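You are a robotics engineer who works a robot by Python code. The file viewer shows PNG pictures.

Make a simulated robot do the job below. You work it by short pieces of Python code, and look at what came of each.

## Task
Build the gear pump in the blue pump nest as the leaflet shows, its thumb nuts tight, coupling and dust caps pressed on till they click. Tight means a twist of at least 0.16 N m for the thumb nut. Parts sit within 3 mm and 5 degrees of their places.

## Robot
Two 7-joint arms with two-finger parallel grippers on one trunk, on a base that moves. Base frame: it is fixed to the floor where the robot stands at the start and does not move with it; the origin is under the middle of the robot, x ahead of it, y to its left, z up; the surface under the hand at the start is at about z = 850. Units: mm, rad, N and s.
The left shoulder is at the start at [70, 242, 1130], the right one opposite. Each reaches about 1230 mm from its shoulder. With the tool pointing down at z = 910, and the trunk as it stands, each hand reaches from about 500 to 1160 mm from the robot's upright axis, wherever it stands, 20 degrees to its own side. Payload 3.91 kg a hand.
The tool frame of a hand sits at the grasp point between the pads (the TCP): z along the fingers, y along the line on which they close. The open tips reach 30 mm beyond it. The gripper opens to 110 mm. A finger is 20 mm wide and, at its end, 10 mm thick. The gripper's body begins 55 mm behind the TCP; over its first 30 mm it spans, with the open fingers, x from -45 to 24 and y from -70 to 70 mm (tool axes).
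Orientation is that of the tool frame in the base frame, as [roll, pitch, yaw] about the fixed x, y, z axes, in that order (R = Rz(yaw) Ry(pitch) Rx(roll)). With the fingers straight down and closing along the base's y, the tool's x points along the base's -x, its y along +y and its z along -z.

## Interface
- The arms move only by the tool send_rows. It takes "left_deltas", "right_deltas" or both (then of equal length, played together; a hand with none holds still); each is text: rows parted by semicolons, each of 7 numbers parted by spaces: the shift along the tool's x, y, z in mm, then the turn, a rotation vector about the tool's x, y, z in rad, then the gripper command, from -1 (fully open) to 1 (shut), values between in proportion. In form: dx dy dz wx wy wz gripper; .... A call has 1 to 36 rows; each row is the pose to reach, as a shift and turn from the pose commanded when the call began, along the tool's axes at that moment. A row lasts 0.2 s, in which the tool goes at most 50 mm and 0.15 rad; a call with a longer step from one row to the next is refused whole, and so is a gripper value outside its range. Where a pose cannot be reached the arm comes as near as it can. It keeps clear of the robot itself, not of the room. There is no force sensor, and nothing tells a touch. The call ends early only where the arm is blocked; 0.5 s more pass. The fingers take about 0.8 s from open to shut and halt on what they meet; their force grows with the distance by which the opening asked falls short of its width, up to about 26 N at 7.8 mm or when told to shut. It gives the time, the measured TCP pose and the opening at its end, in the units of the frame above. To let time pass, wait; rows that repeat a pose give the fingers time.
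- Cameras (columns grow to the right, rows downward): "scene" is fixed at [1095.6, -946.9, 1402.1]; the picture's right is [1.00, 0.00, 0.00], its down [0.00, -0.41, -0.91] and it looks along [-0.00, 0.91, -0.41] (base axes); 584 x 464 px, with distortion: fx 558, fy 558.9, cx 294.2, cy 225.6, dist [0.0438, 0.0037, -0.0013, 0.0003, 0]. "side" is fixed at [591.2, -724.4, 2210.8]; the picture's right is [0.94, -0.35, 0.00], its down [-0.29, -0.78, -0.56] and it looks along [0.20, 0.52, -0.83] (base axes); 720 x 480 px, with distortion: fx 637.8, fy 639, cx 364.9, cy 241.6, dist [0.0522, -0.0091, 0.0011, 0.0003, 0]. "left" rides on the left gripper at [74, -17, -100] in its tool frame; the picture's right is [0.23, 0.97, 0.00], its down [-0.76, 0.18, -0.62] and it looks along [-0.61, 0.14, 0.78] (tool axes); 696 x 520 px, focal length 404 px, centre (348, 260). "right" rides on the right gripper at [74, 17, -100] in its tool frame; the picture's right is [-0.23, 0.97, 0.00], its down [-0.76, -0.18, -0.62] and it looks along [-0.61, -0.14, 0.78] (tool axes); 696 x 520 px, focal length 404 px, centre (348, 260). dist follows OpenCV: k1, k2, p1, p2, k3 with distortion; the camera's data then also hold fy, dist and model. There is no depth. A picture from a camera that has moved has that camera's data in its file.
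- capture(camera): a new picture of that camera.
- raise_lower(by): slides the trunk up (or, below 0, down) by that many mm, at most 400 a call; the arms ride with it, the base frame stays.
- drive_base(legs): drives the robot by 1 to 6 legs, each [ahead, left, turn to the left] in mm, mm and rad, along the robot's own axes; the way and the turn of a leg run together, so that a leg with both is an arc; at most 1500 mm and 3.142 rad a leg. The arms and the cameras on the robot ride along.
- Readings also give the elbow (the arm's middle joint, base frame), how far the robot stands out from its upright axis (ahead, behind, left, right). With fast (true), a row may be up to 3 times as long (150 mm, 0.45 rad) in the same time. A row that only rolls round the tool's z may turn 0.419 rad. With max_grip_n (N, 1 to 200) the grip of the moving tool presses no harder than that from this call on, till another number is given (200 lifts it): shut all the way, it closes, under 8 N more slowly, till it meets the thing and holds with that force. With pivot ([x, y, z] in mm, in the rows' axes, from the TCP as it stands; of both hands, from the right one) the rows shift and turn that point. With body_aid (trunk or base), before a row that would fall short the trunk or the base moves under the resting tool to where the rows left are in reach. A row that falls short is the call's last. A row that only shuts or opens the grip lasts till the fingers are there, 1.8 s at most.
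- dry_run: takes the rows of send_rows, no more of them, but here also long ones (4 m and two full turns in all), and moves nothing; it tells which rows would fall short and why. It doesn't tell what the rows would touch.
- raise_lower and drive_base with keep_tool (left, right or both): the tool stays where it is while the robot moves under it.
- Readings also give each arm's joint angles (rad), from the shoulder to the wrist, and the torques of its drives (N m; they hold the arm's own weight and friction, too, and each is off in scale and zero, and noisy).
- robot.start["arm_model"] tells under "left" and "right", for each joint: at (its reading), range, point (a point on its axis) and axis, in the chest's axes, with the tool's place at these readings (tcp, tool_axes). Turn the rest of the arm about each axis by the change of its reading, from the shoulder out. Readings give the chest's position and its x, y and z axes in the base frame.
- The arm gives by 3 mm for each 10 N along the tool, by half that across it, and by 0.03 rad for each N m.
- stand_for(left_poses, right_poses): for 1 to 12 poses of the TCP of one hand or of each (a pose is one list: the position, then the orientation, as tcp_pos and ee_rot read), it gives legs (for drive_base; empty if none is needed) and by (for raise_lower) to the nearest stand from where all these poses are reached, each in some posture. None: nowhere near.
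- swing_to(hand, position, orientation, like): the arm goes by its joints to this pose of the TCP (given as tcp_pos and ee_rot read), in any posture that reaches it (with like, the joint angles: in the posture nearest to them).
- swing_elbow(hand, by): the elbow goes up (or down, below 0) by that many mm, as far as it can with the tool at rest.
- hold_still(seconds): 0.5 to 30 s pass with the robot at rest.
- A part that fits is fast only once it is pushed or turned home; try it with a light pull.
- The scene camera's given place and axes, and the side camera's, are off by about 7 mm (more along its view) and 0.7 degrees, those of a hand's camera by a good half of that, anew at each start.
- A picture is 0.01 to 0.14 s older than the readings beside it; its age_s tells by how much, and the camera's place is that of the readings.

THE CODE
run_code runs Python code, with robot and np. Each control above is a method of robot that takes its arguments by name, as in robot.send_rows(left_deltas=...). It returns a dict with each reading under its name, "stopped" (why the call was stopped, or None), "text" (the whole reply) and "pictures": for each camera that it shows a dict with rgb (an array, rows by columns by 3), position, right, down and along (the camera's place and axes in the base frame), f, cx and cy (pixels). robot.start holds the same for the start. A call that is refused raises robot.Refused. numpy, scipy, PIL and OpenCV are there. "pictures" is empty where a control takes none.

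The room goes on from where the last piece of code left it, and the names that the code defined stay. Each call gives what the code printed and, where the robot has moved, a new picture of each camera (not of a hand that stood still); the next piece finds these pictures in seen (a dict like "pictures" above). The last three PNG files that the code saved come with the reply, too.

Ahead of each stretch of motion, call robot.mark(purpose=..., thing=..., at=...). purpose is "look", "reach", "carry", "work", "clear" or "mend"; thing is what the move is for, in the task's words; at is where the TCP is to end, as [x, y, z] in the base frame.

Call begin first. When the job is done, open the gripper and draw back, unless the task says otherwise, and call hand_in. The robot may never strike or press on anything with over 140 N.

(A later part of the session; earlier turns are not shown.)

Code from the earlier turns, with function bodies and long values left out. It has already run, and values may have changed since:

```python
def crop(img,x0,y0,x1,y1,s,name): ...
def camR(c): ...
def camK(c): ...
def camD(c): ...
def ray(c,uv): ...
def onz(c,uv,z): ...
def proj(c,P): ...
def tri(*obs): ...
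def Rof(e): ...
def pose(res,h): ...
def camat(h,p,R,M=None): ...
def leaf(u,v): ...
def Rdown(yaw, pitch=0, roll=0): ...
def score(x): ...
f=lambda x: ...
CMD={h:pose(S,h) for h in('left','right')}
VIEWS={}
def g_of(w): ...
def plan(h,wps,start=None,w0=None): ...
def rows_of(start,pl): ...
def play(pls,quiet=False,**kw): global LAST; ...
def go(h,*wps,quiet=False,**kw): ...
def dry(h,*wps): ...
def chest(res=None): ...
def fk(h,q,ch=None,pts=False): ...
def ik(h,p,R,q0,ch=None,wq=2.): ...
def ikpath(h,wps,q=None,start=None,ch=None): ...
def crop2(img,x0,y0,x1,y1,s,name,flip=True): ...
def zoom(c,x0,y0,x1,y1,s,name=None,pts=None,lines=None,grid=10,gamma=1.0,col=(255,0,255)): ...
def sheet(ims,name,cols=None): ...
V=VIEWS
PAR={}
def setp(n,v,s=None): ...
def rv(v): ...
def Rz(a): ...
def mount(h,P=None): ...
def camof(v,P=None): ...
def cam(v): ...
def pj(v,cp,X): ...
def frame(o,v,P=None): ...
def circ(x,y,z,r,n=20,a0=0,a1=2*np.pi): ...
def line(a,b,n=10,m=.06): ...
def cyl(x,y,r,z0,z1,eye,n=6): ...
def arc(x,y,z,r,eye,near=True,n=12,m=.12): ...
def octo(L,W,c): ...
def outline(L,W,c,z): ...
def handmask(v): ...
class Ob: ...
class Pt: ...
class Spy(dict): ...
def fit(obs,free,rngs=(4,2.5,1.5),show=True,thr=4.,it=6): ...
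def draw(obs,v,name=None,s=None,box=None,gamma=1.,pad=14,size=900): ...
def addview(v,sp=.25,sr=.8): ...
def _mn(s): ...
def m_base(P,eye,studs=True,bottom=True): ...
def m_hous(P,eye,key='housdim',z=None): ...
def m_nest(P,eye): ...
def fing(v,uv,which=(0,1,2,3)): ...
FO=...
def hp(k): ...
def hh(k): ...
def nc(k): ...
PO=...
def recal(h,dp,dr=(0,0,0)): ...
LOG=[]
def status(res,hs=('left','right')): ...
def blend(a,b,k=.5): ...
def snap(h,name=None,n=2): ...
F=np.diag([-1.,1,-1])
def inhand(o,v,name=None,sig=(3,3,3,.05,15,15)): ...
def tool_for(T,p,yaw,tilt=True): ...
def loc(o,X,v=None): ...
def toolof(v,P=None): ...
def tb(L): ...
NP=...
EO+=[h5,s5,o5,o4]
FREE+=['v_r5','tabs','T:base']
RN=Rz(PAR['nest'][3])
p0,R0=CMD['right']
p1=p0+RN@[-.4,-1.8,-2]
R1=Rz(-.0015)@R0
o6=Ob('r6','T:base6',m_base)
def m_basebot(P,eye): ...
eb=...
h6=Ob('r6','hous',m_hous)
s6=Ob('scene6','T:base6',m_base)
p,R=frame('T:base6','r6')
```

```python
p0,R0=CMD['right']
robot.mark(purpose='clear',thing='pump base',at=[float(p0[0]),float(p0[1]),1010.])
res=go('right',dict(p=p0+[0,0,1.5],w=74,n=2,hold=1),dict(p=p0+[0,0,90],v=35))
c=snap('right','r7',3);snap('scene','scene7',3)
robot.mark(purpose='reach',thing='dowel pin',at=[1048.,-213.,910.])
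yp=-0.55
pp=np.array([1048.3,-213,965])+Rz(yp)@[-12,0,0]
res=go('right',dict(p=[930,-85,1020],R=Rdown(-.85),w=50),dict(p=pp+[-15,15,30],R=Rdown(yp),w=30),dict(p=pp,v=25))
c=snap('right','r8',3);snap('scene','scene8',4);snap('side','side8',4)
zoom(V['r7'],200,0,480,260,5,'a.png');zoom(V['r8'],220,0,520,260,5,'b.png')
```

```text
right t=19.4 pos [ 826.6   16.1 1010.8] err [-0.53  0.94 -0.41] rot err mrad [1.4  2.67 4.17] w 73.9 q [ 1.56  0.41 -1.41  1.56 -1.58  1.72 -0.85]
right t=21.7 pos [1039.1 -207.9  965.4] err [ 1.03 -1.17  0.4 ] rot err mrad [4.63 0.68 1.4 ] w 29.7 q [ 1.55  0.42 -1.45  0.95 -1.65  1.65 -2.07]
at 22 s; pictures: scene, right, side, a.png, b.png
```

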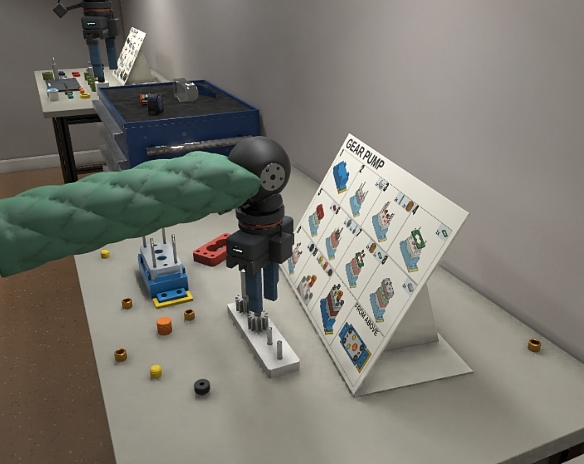

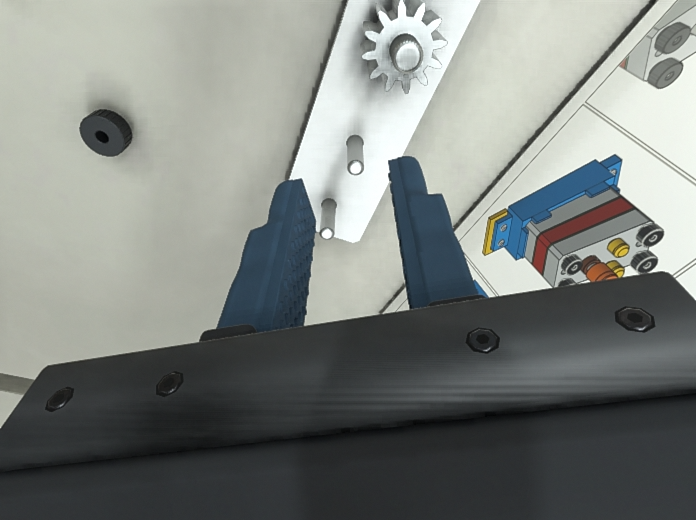

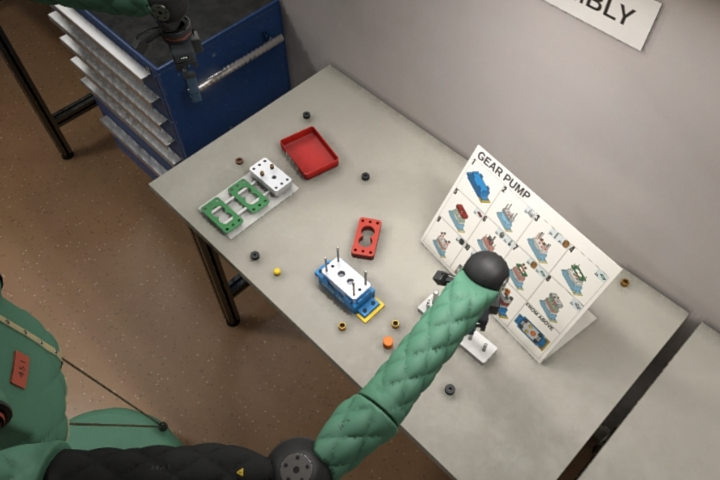

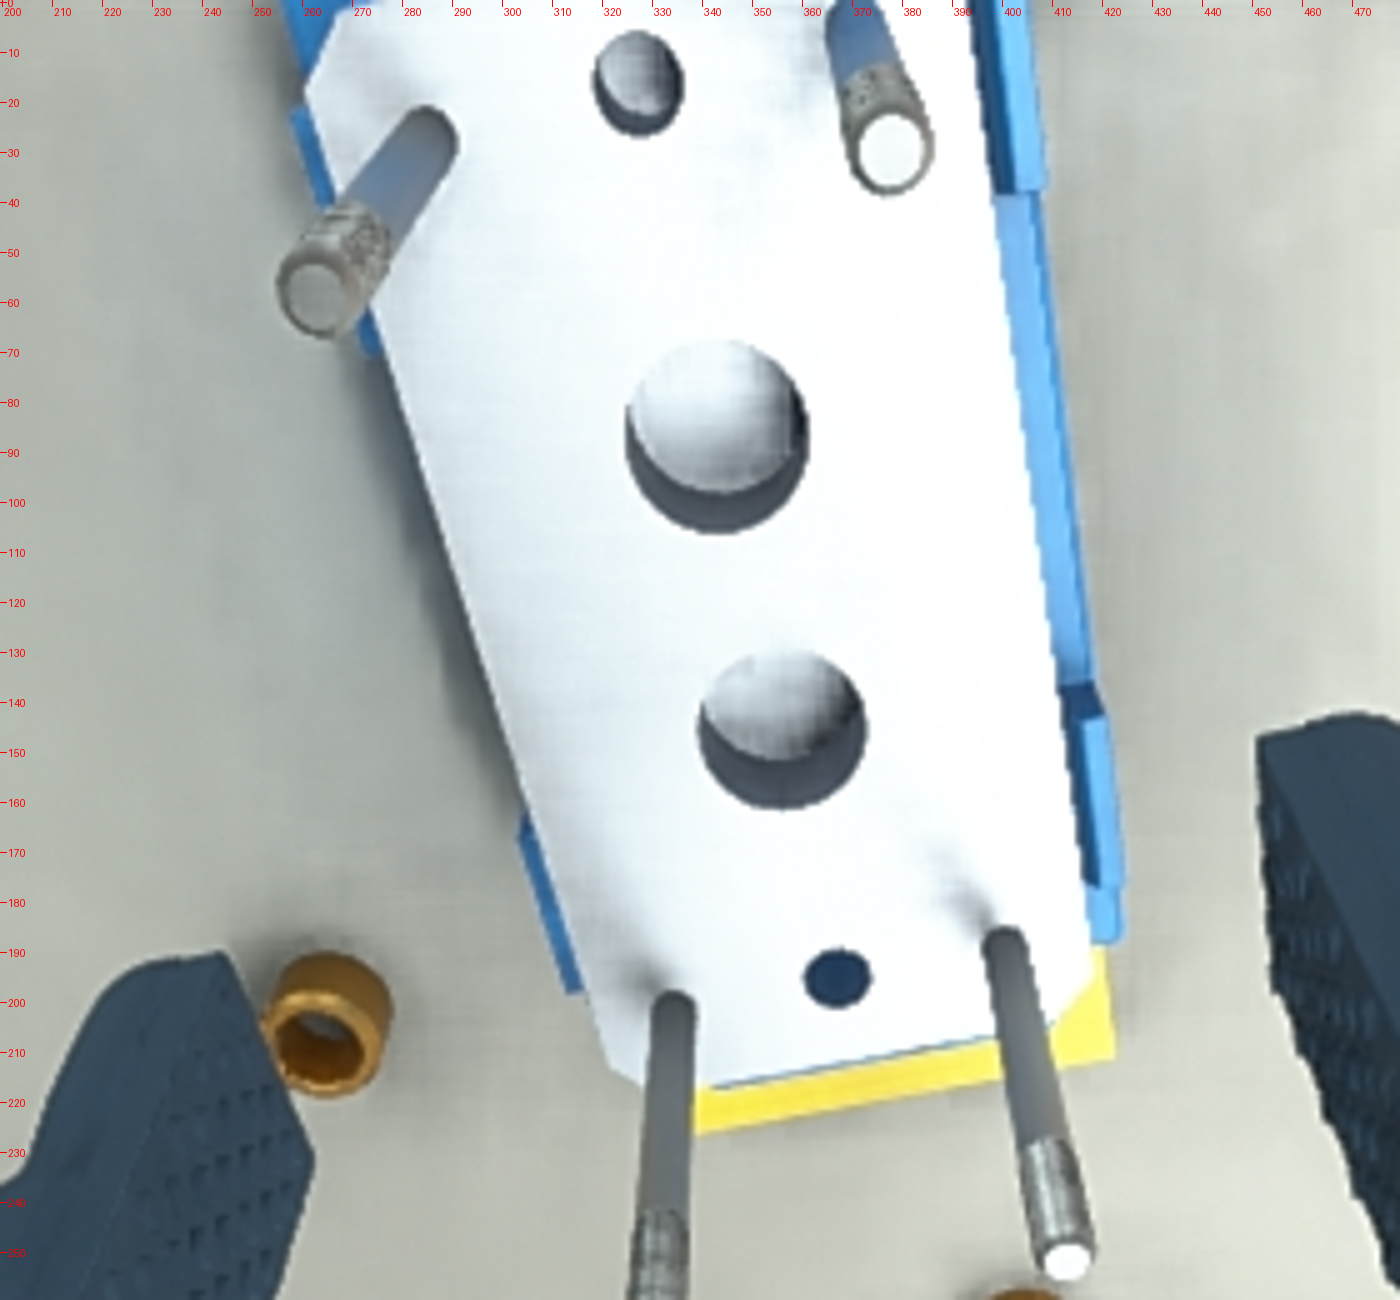

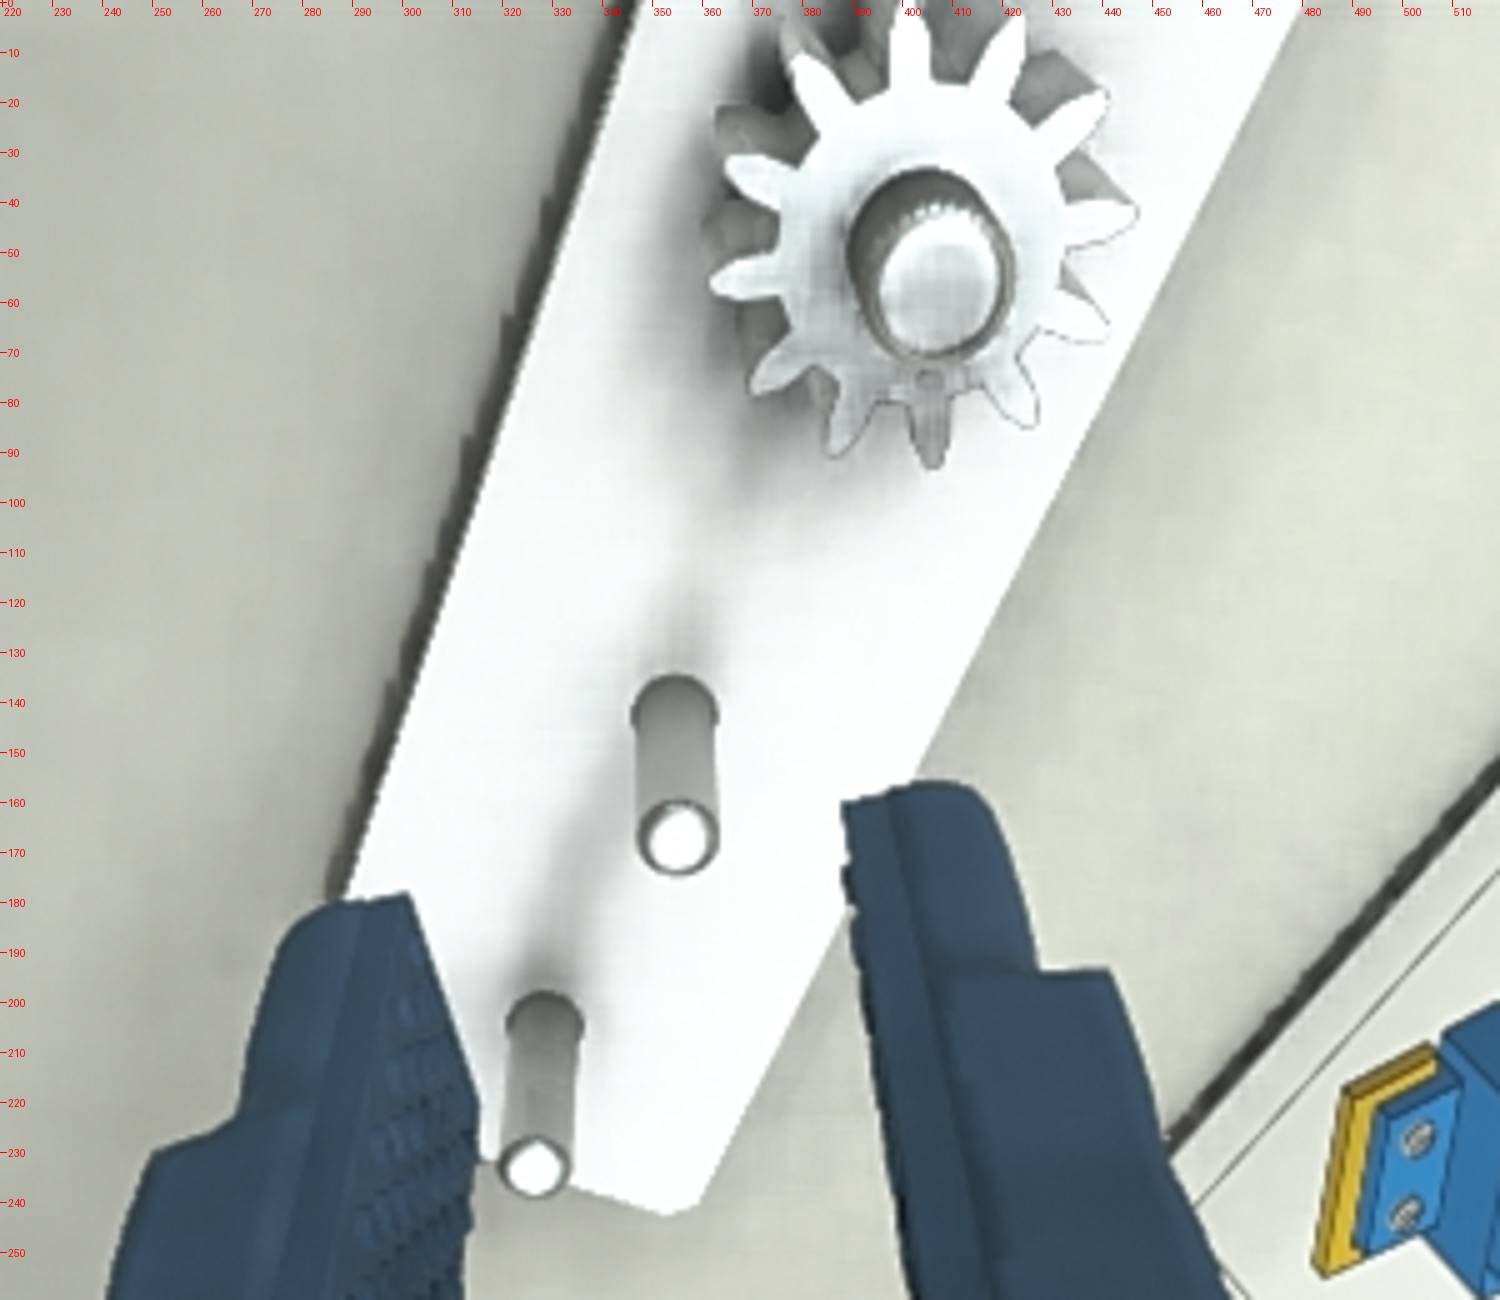

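```python
n=PAR['nest'];setp('asm',[n[0]-.5,n[1]-.2,883,n[3]],[5,5,5,.05])
ea=[Ob('r7','asm',m_base),Ob('scene8','asm',m_base),Ob('side8','asm',m_base)]
NP.append(Pt('r7','nest',tb(['-x0,b,H+h','x1,b,H+h','x1,-b,H+h','-x1,-b,H+h']),[(409,37.5),(424.6,177),(313,198.5),(257.5,22.5)],.7))
fit(ea,['asm'],rngs=(4,2),show=False)
setp('pindim',[3.4,44,15,4.2],[1,4,3,1])
def m_pin(P,eye,hole=True):
    r,zt,zr,rh=P['pindim']
    return cyl(0,0,r,zr+4,zt-2,eye,8)+[arc(0,0,zt-.7,r,eye,False,8)]+([arc(0,0,zr,rh,eye,True,8)] if hole else [])
for k,(a,b,c_) in dict(pin1=((355.3,167.7),(46,288),(270,327.5)),pin2=((326.5,233.5),(21.5,302),(279.6,341.5))).items():
    X,e=tri((cam('r8'),a),(cam('r1'),b),(cam('scene1'),c_));print(k,X,e);setp(k,[X[0],X[1],850,0],[5,5,1e-6,1e-6])
for uv in((354.4,142.5),(328.4,204.8)): print(onz(cam('r8'),uv,865))
ep=[Ob(v,k,m_pin) for v in('r8','r1','scene1') for k in('pin1','pin2')]
fit(ep,['pin1','pin2','pindim','v_r8'],rngs=(3,2),show=False)
FO.append(fing('r8',[(301.5,177.8),(315.6,220),(387.5,159.8)],(0,1,2)))
EO+=ea+ep
FREE+=['asm','pin1','pin2','pindim','v_r7','v_r8']
fit(FO+PO+EO+NP,FREE,rngs=(2,1.5),show=['m_','asm','pin','v_r7','v_r8','tip','nest','basedim'])
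sheet([draw(ep,'r8',size=700),draw(ep,'r1',size=700)],'a.png')
```

```text
pin1 [1047.76 -212.15  894.15] [0.4, 0.5, 0.8]
pin2 [1064.06 -248.61  894.01] [0.1, 0.4, 0.5]
[1047.11 -211.97  865.  ]
[1063.79 -248.79  865.  ]
m_right [-0.975, -0.849, -2.657, -4.288, 1.76, -8.52] +- [0.23, 0.16, 0.79, 1.0, 0.98, 0.73]
m_left [-2.835, -0.91, 2.447, -0.71, -1.617, 1.989] +- [0.43, 0.45, 0.82, 2.99, 2.6, 1.28]
m_scene [-7.313, 1.925, -4.445, 0.371, 1.843, 4.517] +- [1.83, 1.91, 2.09, 1.55, 1.59, 1.75]
m_side [2.826, 2.493, -0.411, 2.929, 2.392, 0.492] +- [3.93, 3.7, 5.05, 3.01, 2.67, 2.92]
nest [827.415, 17.585, 850.0, -1.144] +- [0.3, 0.29, 0.0, 0.0]
basedim [23.675, 4.028, 9.086, 2.721, 59.193] +- [0.85, 0.02, 0.02, 0.01, 0.14]
nestdim [125.545, 69.343, 32.77] +- [0.28, 0.15, 0.84]
tip [30.409, 9.752, 0.969] +- [0.77, 0.05, 0.11]
asm [826.758, 17.029, 883.37, -1.142] +- [0.3, 0.31, 0.29, 0.0]
pin1 [1046.886, -212.285, 850.0, 0.0] +- [0.53, 0.56, 0.0, 0.0]
pin2 [1063.407, -248.686, 850.0, 0.0] +- [0.57, 0.65, 0.0, 0.0]
pindim [3.888, 45.509, 15.62, 4.31] +- [0.06, 0.92, 0.95, 0.19]
v_r7 [0.322, -0.667, -0.359, -0.628, 0.17, 0.462] +- [0.29, 0.31, 0.33, 1.13, 1.08, 1.28]
v_r8 [-0.077, -0.49, 0.264, -0.235, 0.005, 0.018] +- [0.44, 0.47, 0.55, 1.46, 1.46, 1.45]
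r4/T:base n178 0.12 | r7/asm n236 0.14 | scene8/asm n234 0.15 | side8/asm n259 0.26 | r8/pin1 n32 0.15 | r8/pin2 n25 0.14 | r1/pin1 n32 0.14 | r1/pin2 n32 0.07 | scene1/pin1 n32 0.09 | scene1/pin2 n32 0.05 | r5/nest n6 0.17 | r2/nest n12 0.23 | r0/nest n12 0.25 | r7/nest n8 0.27
at 22 s; pictures: a.png
```

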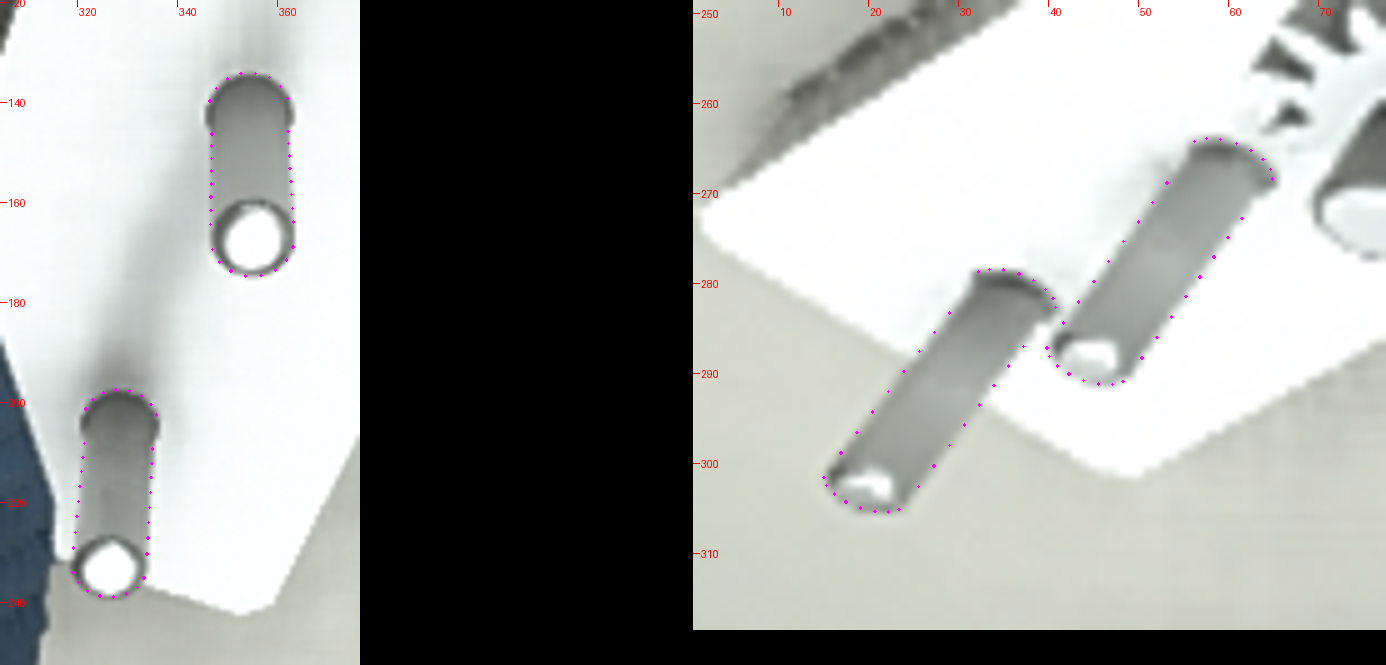

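```python
def offs(v):
    p,R=toolof(v);cp,cR=V[v]['cmd'];return p-cp,R@cR.T
def cmd_for(v,p,R):
    dp,dR=offs(v);return dict(p=np.array(p,float)-dp,R=dR.T@R)
print(offs('r8')[0])
t=cmd_for('r8',[*PAR['pin1'][:2],910],Rdown(yp))
res=go('right',dict(p=t['p']+[0,0,22],R=t['R'],w=22,v=20),dict(p=t['p'],v=14,hold=1))
c=snap('right','r9',2)
e9=[Ob('r9','pin1',m_pin),Ob('r9','pin2',m_pin)]
fit(e9,['v_r9'],rngs=(4,2))
inhand('pin1','r9');print(PAR['T:pin1'])
draw(e9,'r9','a.png',box=(270,100,440,330),size=1000)
```

```text
[ 0.44 -1.08  0.46]
right t=23.0 pos [1046.4 -209.1  907.4] err [-0.05  2.11 -2.14] rot err mrad [5.   2.07 2.12] w 22.4 q [ 1.5   0.4  -1.46  0.91 -1.67  1.59 -2.09]
v_r9 [0.326, -0.079, 0.145, -0.027, 0.05, 0.004] +- [0.2, 0.2, 0.48, 1.47, 1.47, 1.5]
r9/pin1 n32 0.18 | r9/pin2 n0 0.00
[  1.24  -1.68 -58.61   0.55   0.05  -0.84]
at 23 s; pictures: scene, right, side, a.png
```

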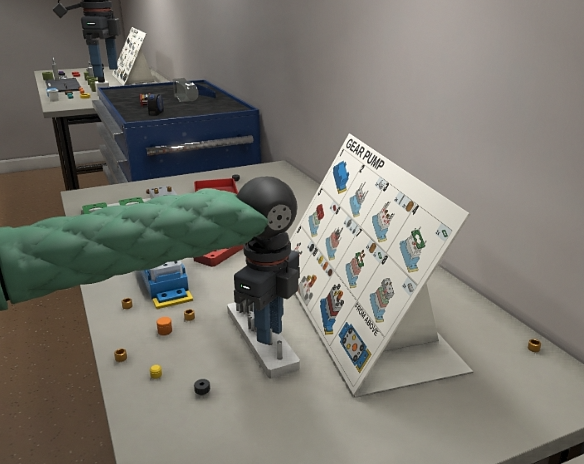

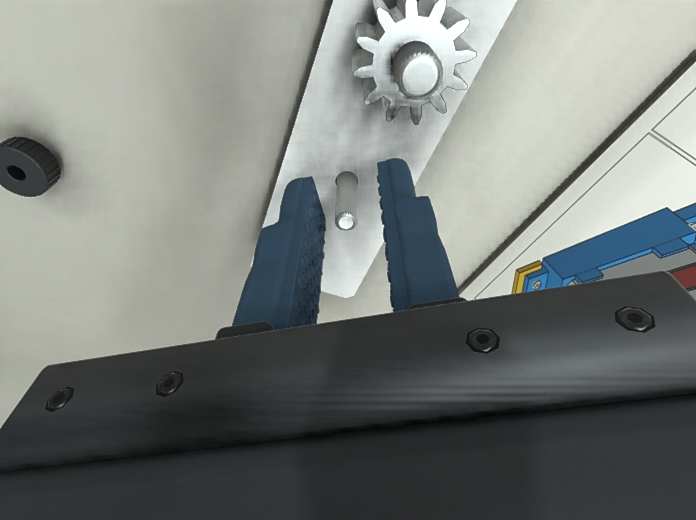

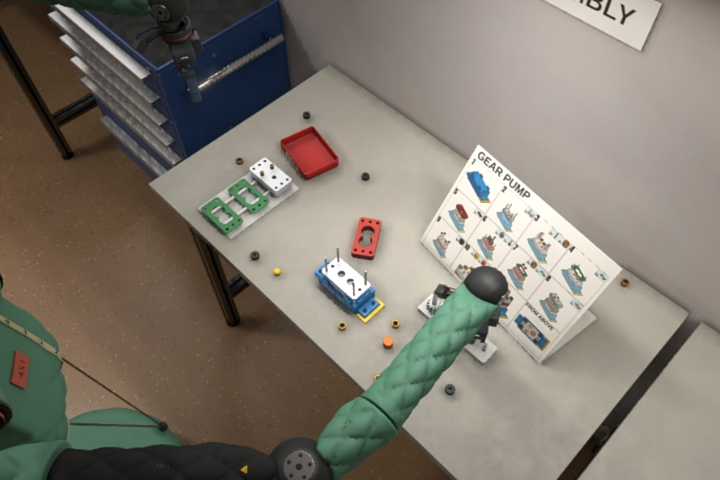

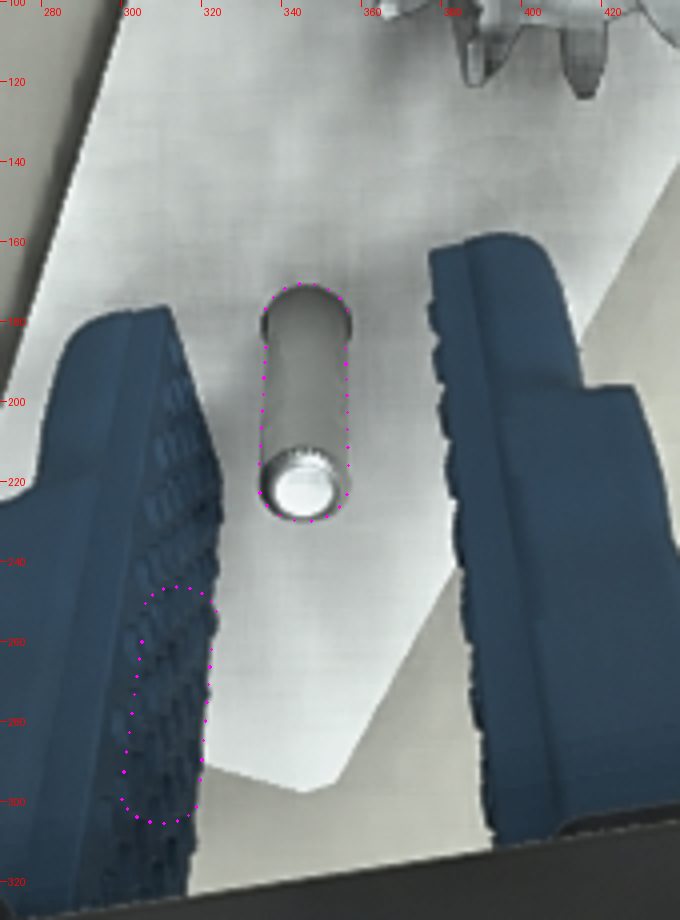

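```python
p0,R0=CMD['right'];a=PAR['T:pin1']
res=go('right',dict(p=p0+R0@F@[a[0]*.5,a[1],0],w=18,hold=1),dict(w=0,hold=1))
c=snap('right','r10',3)
e10=[Ob('r10','pin1',m_pin)]
fit(e10,['v_r10'],rngs=(6,3,2))
inhand('pin1','r10');print(PAR['T:pin1'])
draw(e10,'r10','a.png',box=(290,130,410,270),size=1000)
```

```text
right t=24.1 pos [1046.1 -211.4  908.1] err [ 0.    1.56 -1.44] rot err mrad [ 4.43 -4.61  2.14] w 6.5 q [ 1.5   0.41 -1.46  0.92 -1.67  1.58 -2.09]
v_r10 [0.172, 0.063, 0.037, 0.016, -0.046, 0.0] +- [0.27, 0.43, 0.55, 1.5, 1.49, 1.5]
r10/pin1 n3 0.03
[  0.48   0.09 -58.86   0.55  -1.54   2.22]
at 24 s; pictures: scene, right, side, a.png
```

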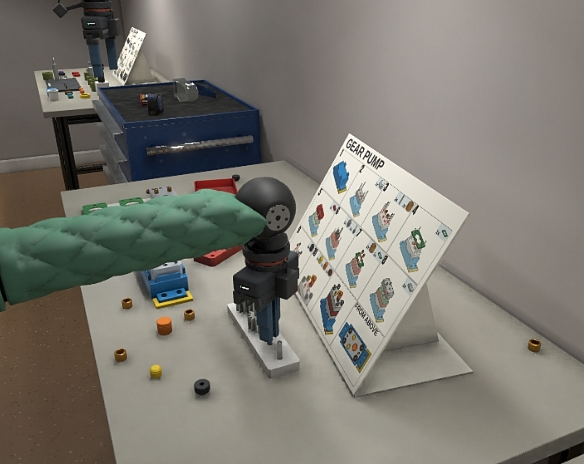

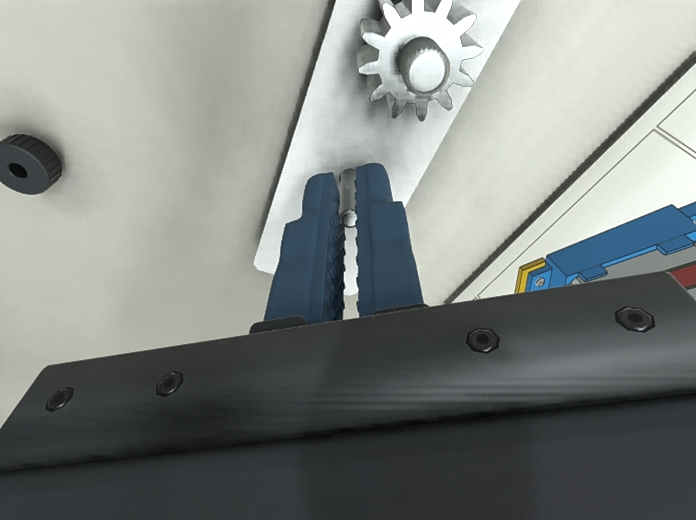

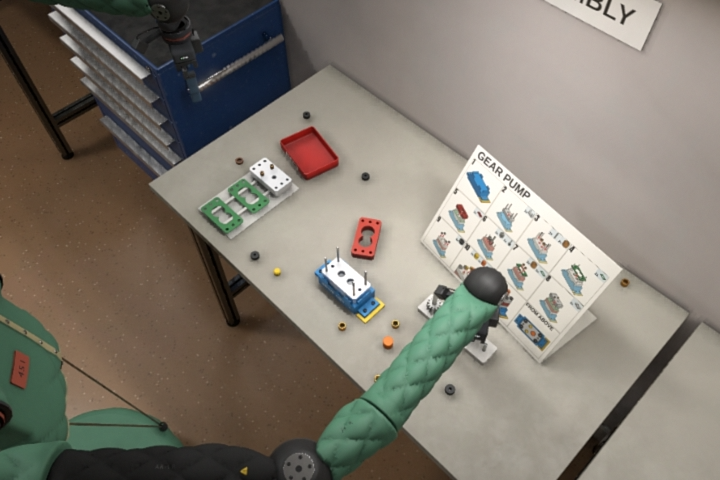

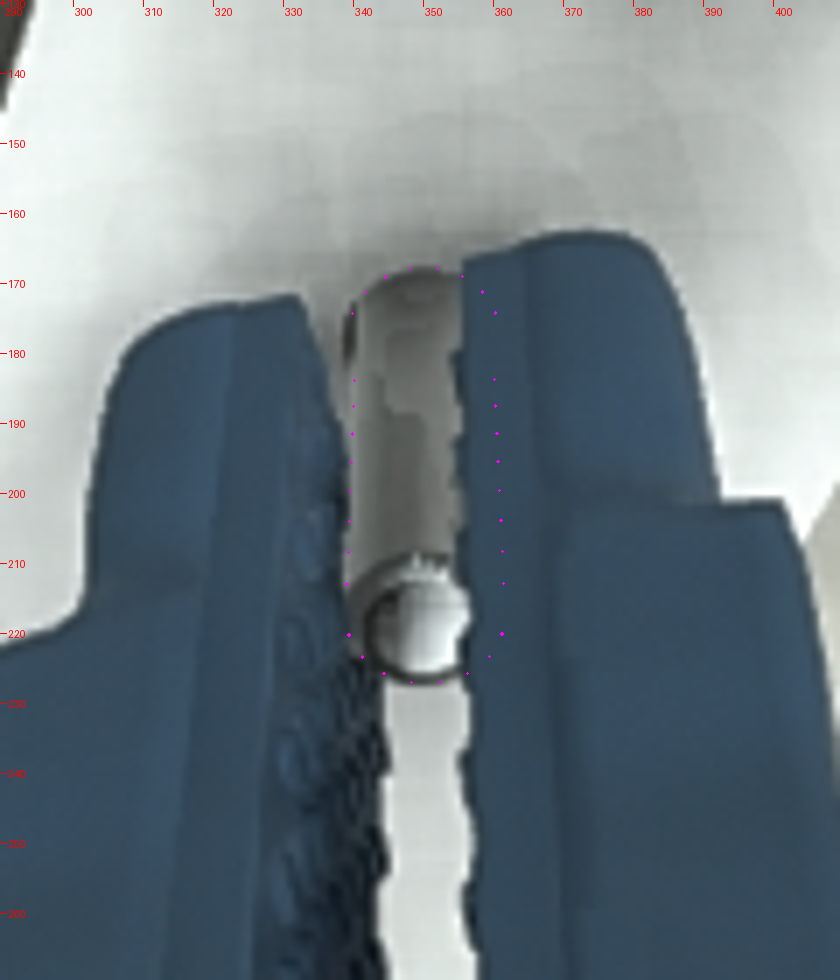

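```python
def A(x,y,z=0):
    p,R=frame('asm',None);return p+R@[x,y,z]
ZB=PAR['asm'][2]+PAR['basedim'][0];YA=PAR['asm'][3]
ypl=YA+np.pi/2-0.2
def over(T,xy,z,yaw):
    R=Rdown(yaw);a=PAR[T];return np.array([xy[0],xy[1],z])-R@F@a[:3],R
pt,Rt=over('T:pin1',A(-46,0),ZB+6,ypl);print(pt)
robot.mark(purpose='carry',thing='dowel pin',at=[float(pt[0]),float(pt[1]),float(pt[2]-18)])
p0,R0=CMD['right']
res=go('right',dict(p=p0+[0,0,22],v=12),dict(p=p0+[-5,3,60],v=30),dict(p=[985,-150,1030],R=Rdown(-.35)),dict(p=pt+[12,-14,68],R=Rt),dict(p=pt+[0,0,50],v=25),dict(p=pt,v=20,hold=1))
c=snap('right','r11',3);snap('scene','scene11',4);V['scene11']['tv']='r11'
e11=Ob('r11','asm',m_base)
fit([e11],['v_r11'],rngs=(6,3,2))
draw([e11],'r11','a.png',box=(250,40,520,300),size=1300)
zoom(V['scene11'],125,195,205,290,10,'b.png')
```

```text
[807.16  58.66 971.9 ]
right t=27.9 pos [807.1  59.7 971.6] err [-0.06  1.04 -0.3 ] rot err mrad [-1.78  0.61  2.32] w 6.5 q [ 1.53  0.36 -1.45  1.58 -1.61  1.68 -2.16]
v_r11 [-0.377, 0.181, -1.419, 0.779, 0.538, 0.209] +- [0.11, 0.07, 0.18, 1.13, 1.27, 0.75]
r11/asm n176 0.20
at 28 s; pictures: scene, right, side, a.png, b.png
```

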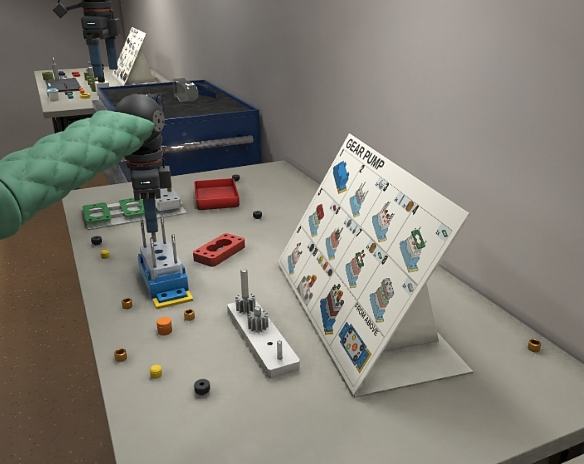

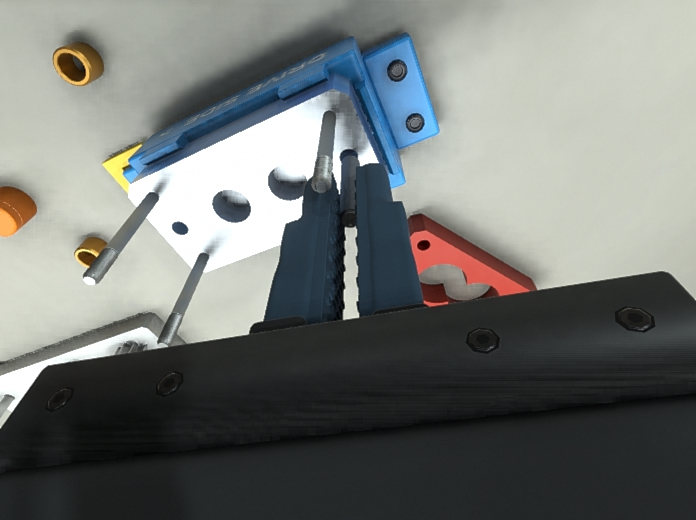

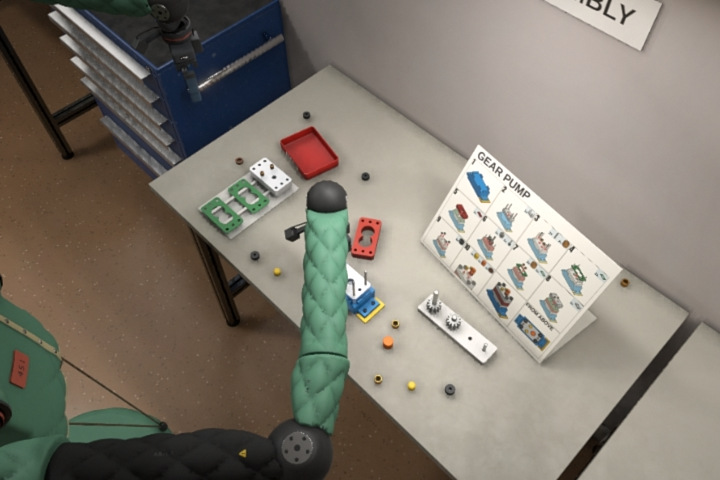

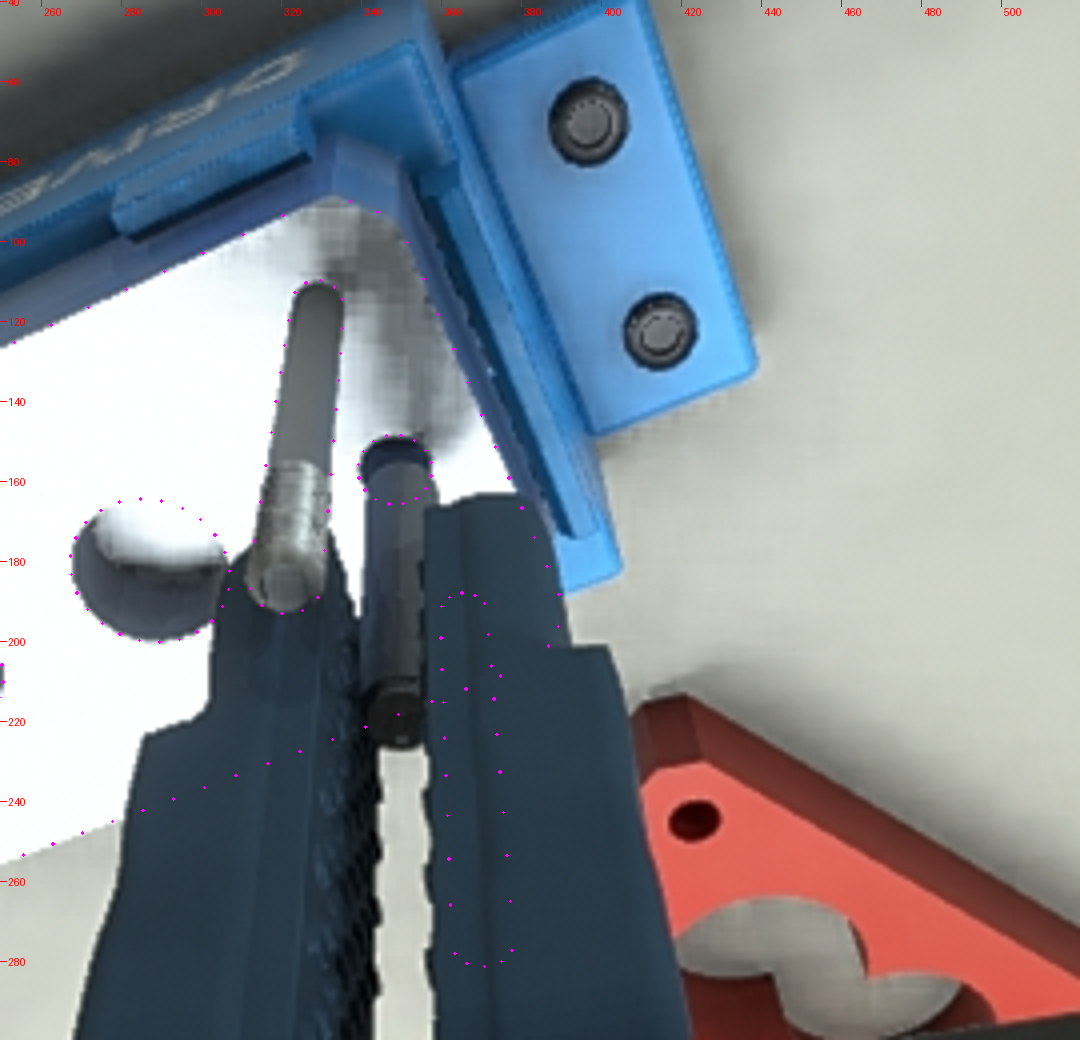

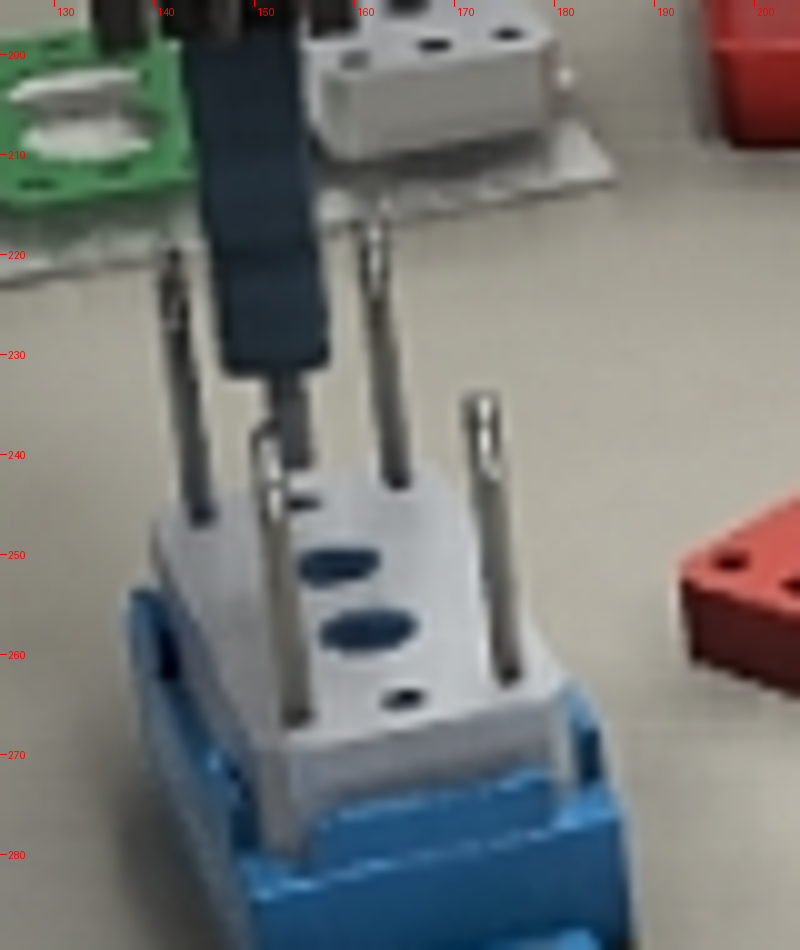

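```python
_hm=handmask
class ObN(Ob):
    def measure(s,*a,**k):
        global handmask
        handmask=lambda v:np.zeros(VIEWS[v]['rgb'].shape[:2],np.uint8)
        try: Ob.measure(s,*a,**k)
        finally: handmask=_hm
setp('pinlen',[2.],[2.])
def m_pinh(P,eye):
    r,zt,zr,rh=P['pindim'];r=r-.1;zb=P['pinlen'][0]
    c=cyl(0,0,r,zb+2,zb+24,eye,8);c2=cyl(0,0,r,zb+1,zb+8,eye,4)
    return [c[0],c2[1],arc(0,0,zb+.7,r,eye,True,10,.5),arc(0,0,zt-.7,r,eye,False,5,1.15)]
def m_pins(P,eye):
    r,zt,zr,rh=P['pindim'];zb=P['pinlen'][0]
    return [cyl(0,0,r,zb+2,zb+17,eye,6)[0],cyl(0,0,r,zb+12,zb+17,eye,3)[1],circ(0,0,zb+.5,r,4,np.arctan2(eye[1],eye[0])-.1,np.arctan2(eye[1],eye[0])+.7)]
a=PAR['T:pin1'];setp('T:pin1',[a[0],0,a[2],0,0,0],[.3,.2,.4,1e-6,3,10])
op=ObN('r11','T:pin1',m_pinh);os_=ObN('scene11','T:pin1',m_pins)
sheet([draw([op,e11],'r11',box=(325,135,375,235),s=9,gamma=.7),draw([os_],'scene11',box=(135,215,175,255),s=12)],'a.png')
fit([op,os_],['T:pin1','pinlen'],rngs=(3,2))
p,R=frame('T:pin1','r11');print('pin bottom in asm',loc('asm',p+R@[0,0,PAR['pinlen'][0]])-[0,0,PAR['basedim'][0]],R[:,2]*1000)
sheet([draw([op,e11],'r11',box=(325,135,375,235),s=9,gamma=.7),draw([os_],'scene11',box=(135,215,175,255),s=12)],'b.png')
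```

```text
T:pin1 [0.393, 0.038, -58.712, 0.0, 0.309, 3.262] +- [0.21, 0.11, 0.34, 0.0, 2.91, 6.84]
pinlen [2.008] +- [0.51]
r11/T:pin1 n20 0.12 | scene11/T:pin1 n13 0.41
pin bottom in asm [-46.79  -0.22   6.58] [  4.09   0.56 999.99]
at 28 s; pictures: a.png, b.png
```

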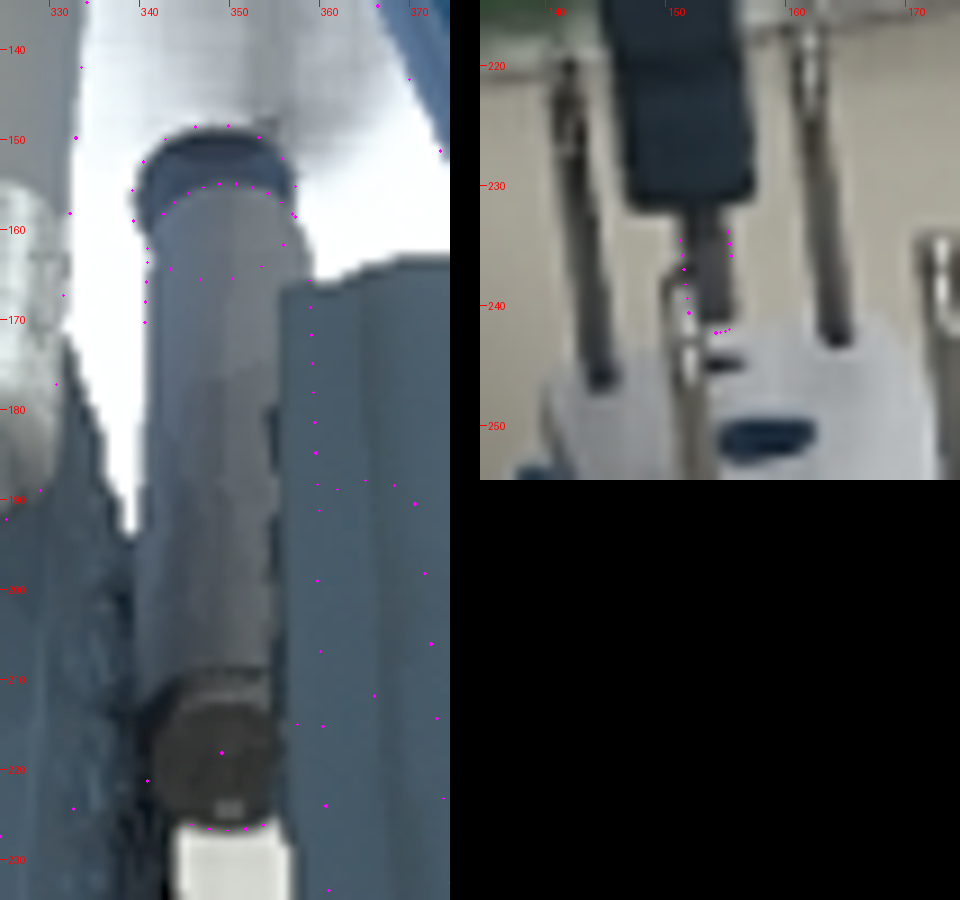

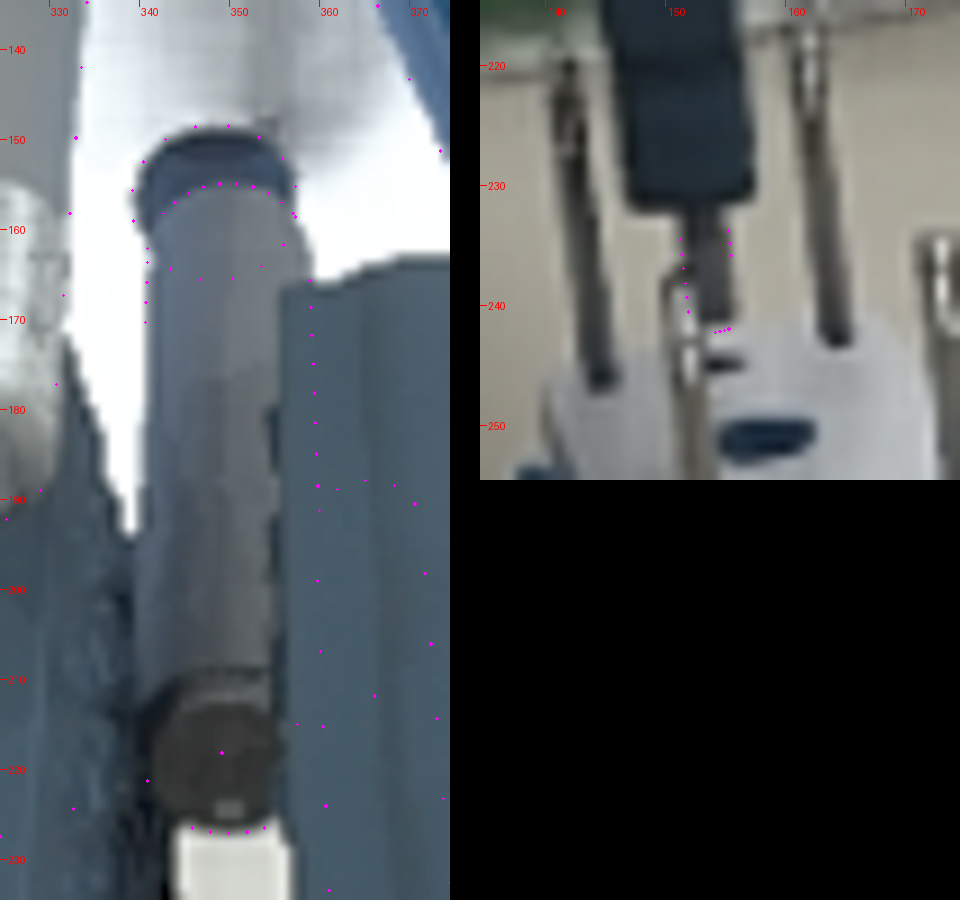

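```python
setp('depth',[14,12],[4,4])
def m_bot(P,eye):
    sx,sy,bx,dx=P['holes'];t,rd,rb,rs,hs=P['basedim'];d=P['depth']
    return [arc(-dx,0,t-d[0],rd,eye,False,8,.8),arc(-bx,0,t-d[1],rb,eye,False,8,.7),arc(bx,0,t-d[1],rb,eye,False,8,.8)]
ob=[Ob('r3','base',m_bot),Ob('r2','base',m_bot),Ob('r7','asm',m_bot)]
fit(ob,['depth'],rngs=(5,3,2))
RA=Rz(YA);p0,R0=CMD['right']
p1=p0+RA@[.79,.22,-2]
res=go('right',dict(p=p1,n=1,hold=1),dict(p=p1+[0,0,-8.6],v=4,hold=1))
def cmdq(): print('torques',LOG[-2][5],LOG[-1][5])
cmdq()
c=snap('right','r12',2)
e12=Ob('r12','asm',m_base);fit([e12],['v_r12'],rngs=(6,3,2))
p,R=frame('T:pin1','r12');print('pin bottom in asm',loc('asm',p+R@[0,0,PAR['pinlen'][0]])-[0,0,PAR['basedim'][0]],R[:,2]*1000)
draw([ObN('r12','T:pin1',m_pinh),e12],'r12','a.png',box=(315,135,385,235),s=9,gamma=.7)
```

```text
depth [13.418, 13.794] +- [0.32, 0.16]
r3/base n19 0.20 | r2/base n24 0.12 | r7/asm n24 0.18
right t=29.6 pos [807.2  58.7 961.3] err [-0.49  0.67 -0.  ] rot err mrad [-1.78  0.61  2.32] w 6.5 q [ 1.52  0.36 -1.45  1.58 -1.62  1.67 -2.16]
torques [52.19  0.89 22.72  1.63  0.15  0.42  0.1 ] [51.84  1.21 22.46  1.77  0.11  0.53  0.12]
v_r12 [0.085, 0.096, -1.001, 0.888, 0.214, 0.246] +- [0.1, 0.07, 0.18, 1.17, 1.3, 0.78]
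r12/asm n162 0.19
pin bottom in asm [-45.65   0.14  -3.45] [  3.76   0.45 999.99]
at 30 s; pictures: scene, right, side, a.png
```

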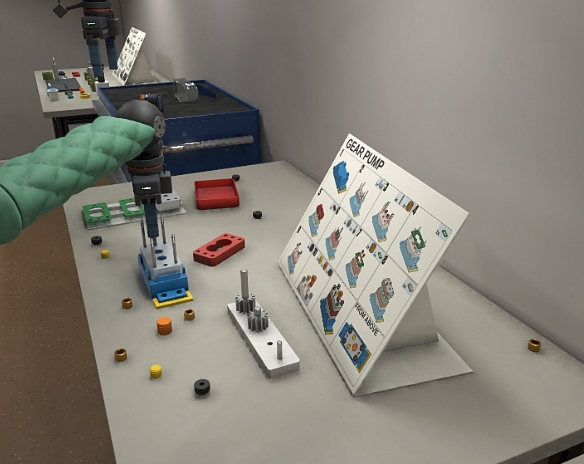

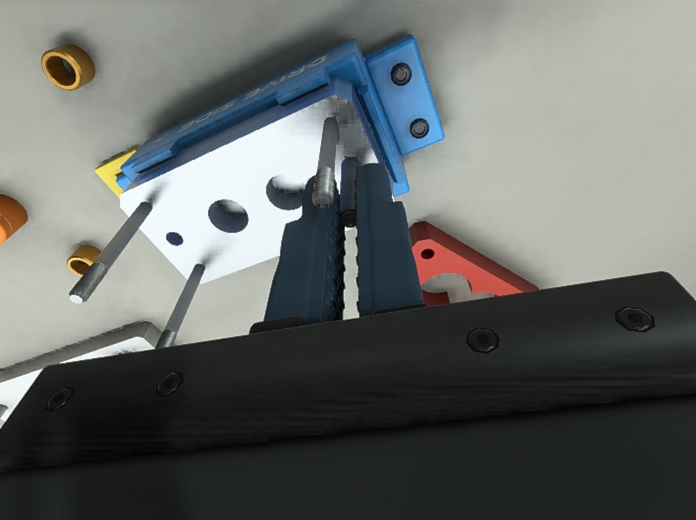

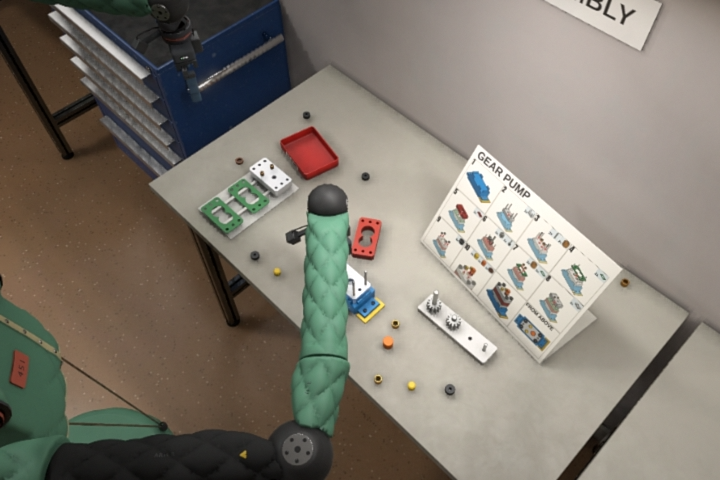

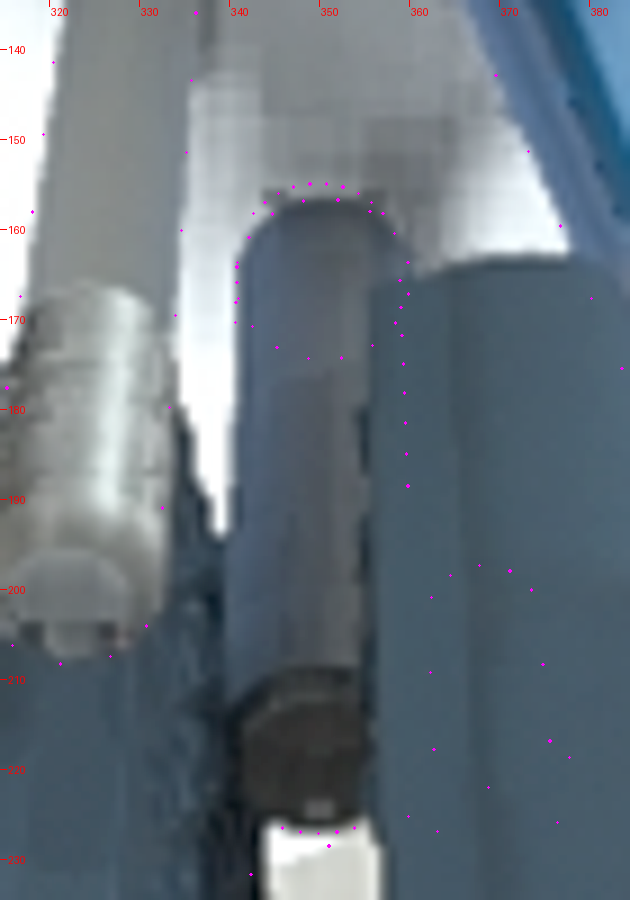

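```python
p0,R0=CMD['right']
res=go('right',dict(p=p0+RA@[-.2,-.1,-12.3],v=5,hold=1));cmdq()
c=snap('right','r13',2)
e13=Ob('r13','asm',m_base);fit([e13],['v_r13'],rngs=(6,3,2))
p,R=frame('T:pin1','r13');print('pin bottom in asm',loc('asm',p+R@[0,0,PAR['pinlen'][0]])-[0,0,PAR['basedim'][0]],R[:,2]*1000)
draw([ObN('r13','T:pin1',m_pinh),e13],'r13','a.png',box=(315,135,385,235),s=9,gamma=.7)
```

```text
right t=30.7 pos [808.6  59.7 950.5] err [1.08 1.53 1.5 ] rot err mrad [-1.78  0.61  2.32] w 6.5 q [ 1.51  0.36 -1.46  1.58 -1.63  1.66 -2.16]
torques [51.84  1.21 22.46  1.77  0.11  0.53  0.12] [49.89  0.36 21.43  0.94  0.02  0.46  0.05]
v_r13 [-0.366, -0.385, -0.653, 0.244, 0.055, 1.406] +- [0.1, 0.08, 0.18, 1.2, 1.28, 0.82]
r13/asm n149 0.21
pin bottom in asm [-45.62   0.31 -14.65] [  3.6    1.1  999.99]
at 31 s; pictures: scene, right, side, a.png
```

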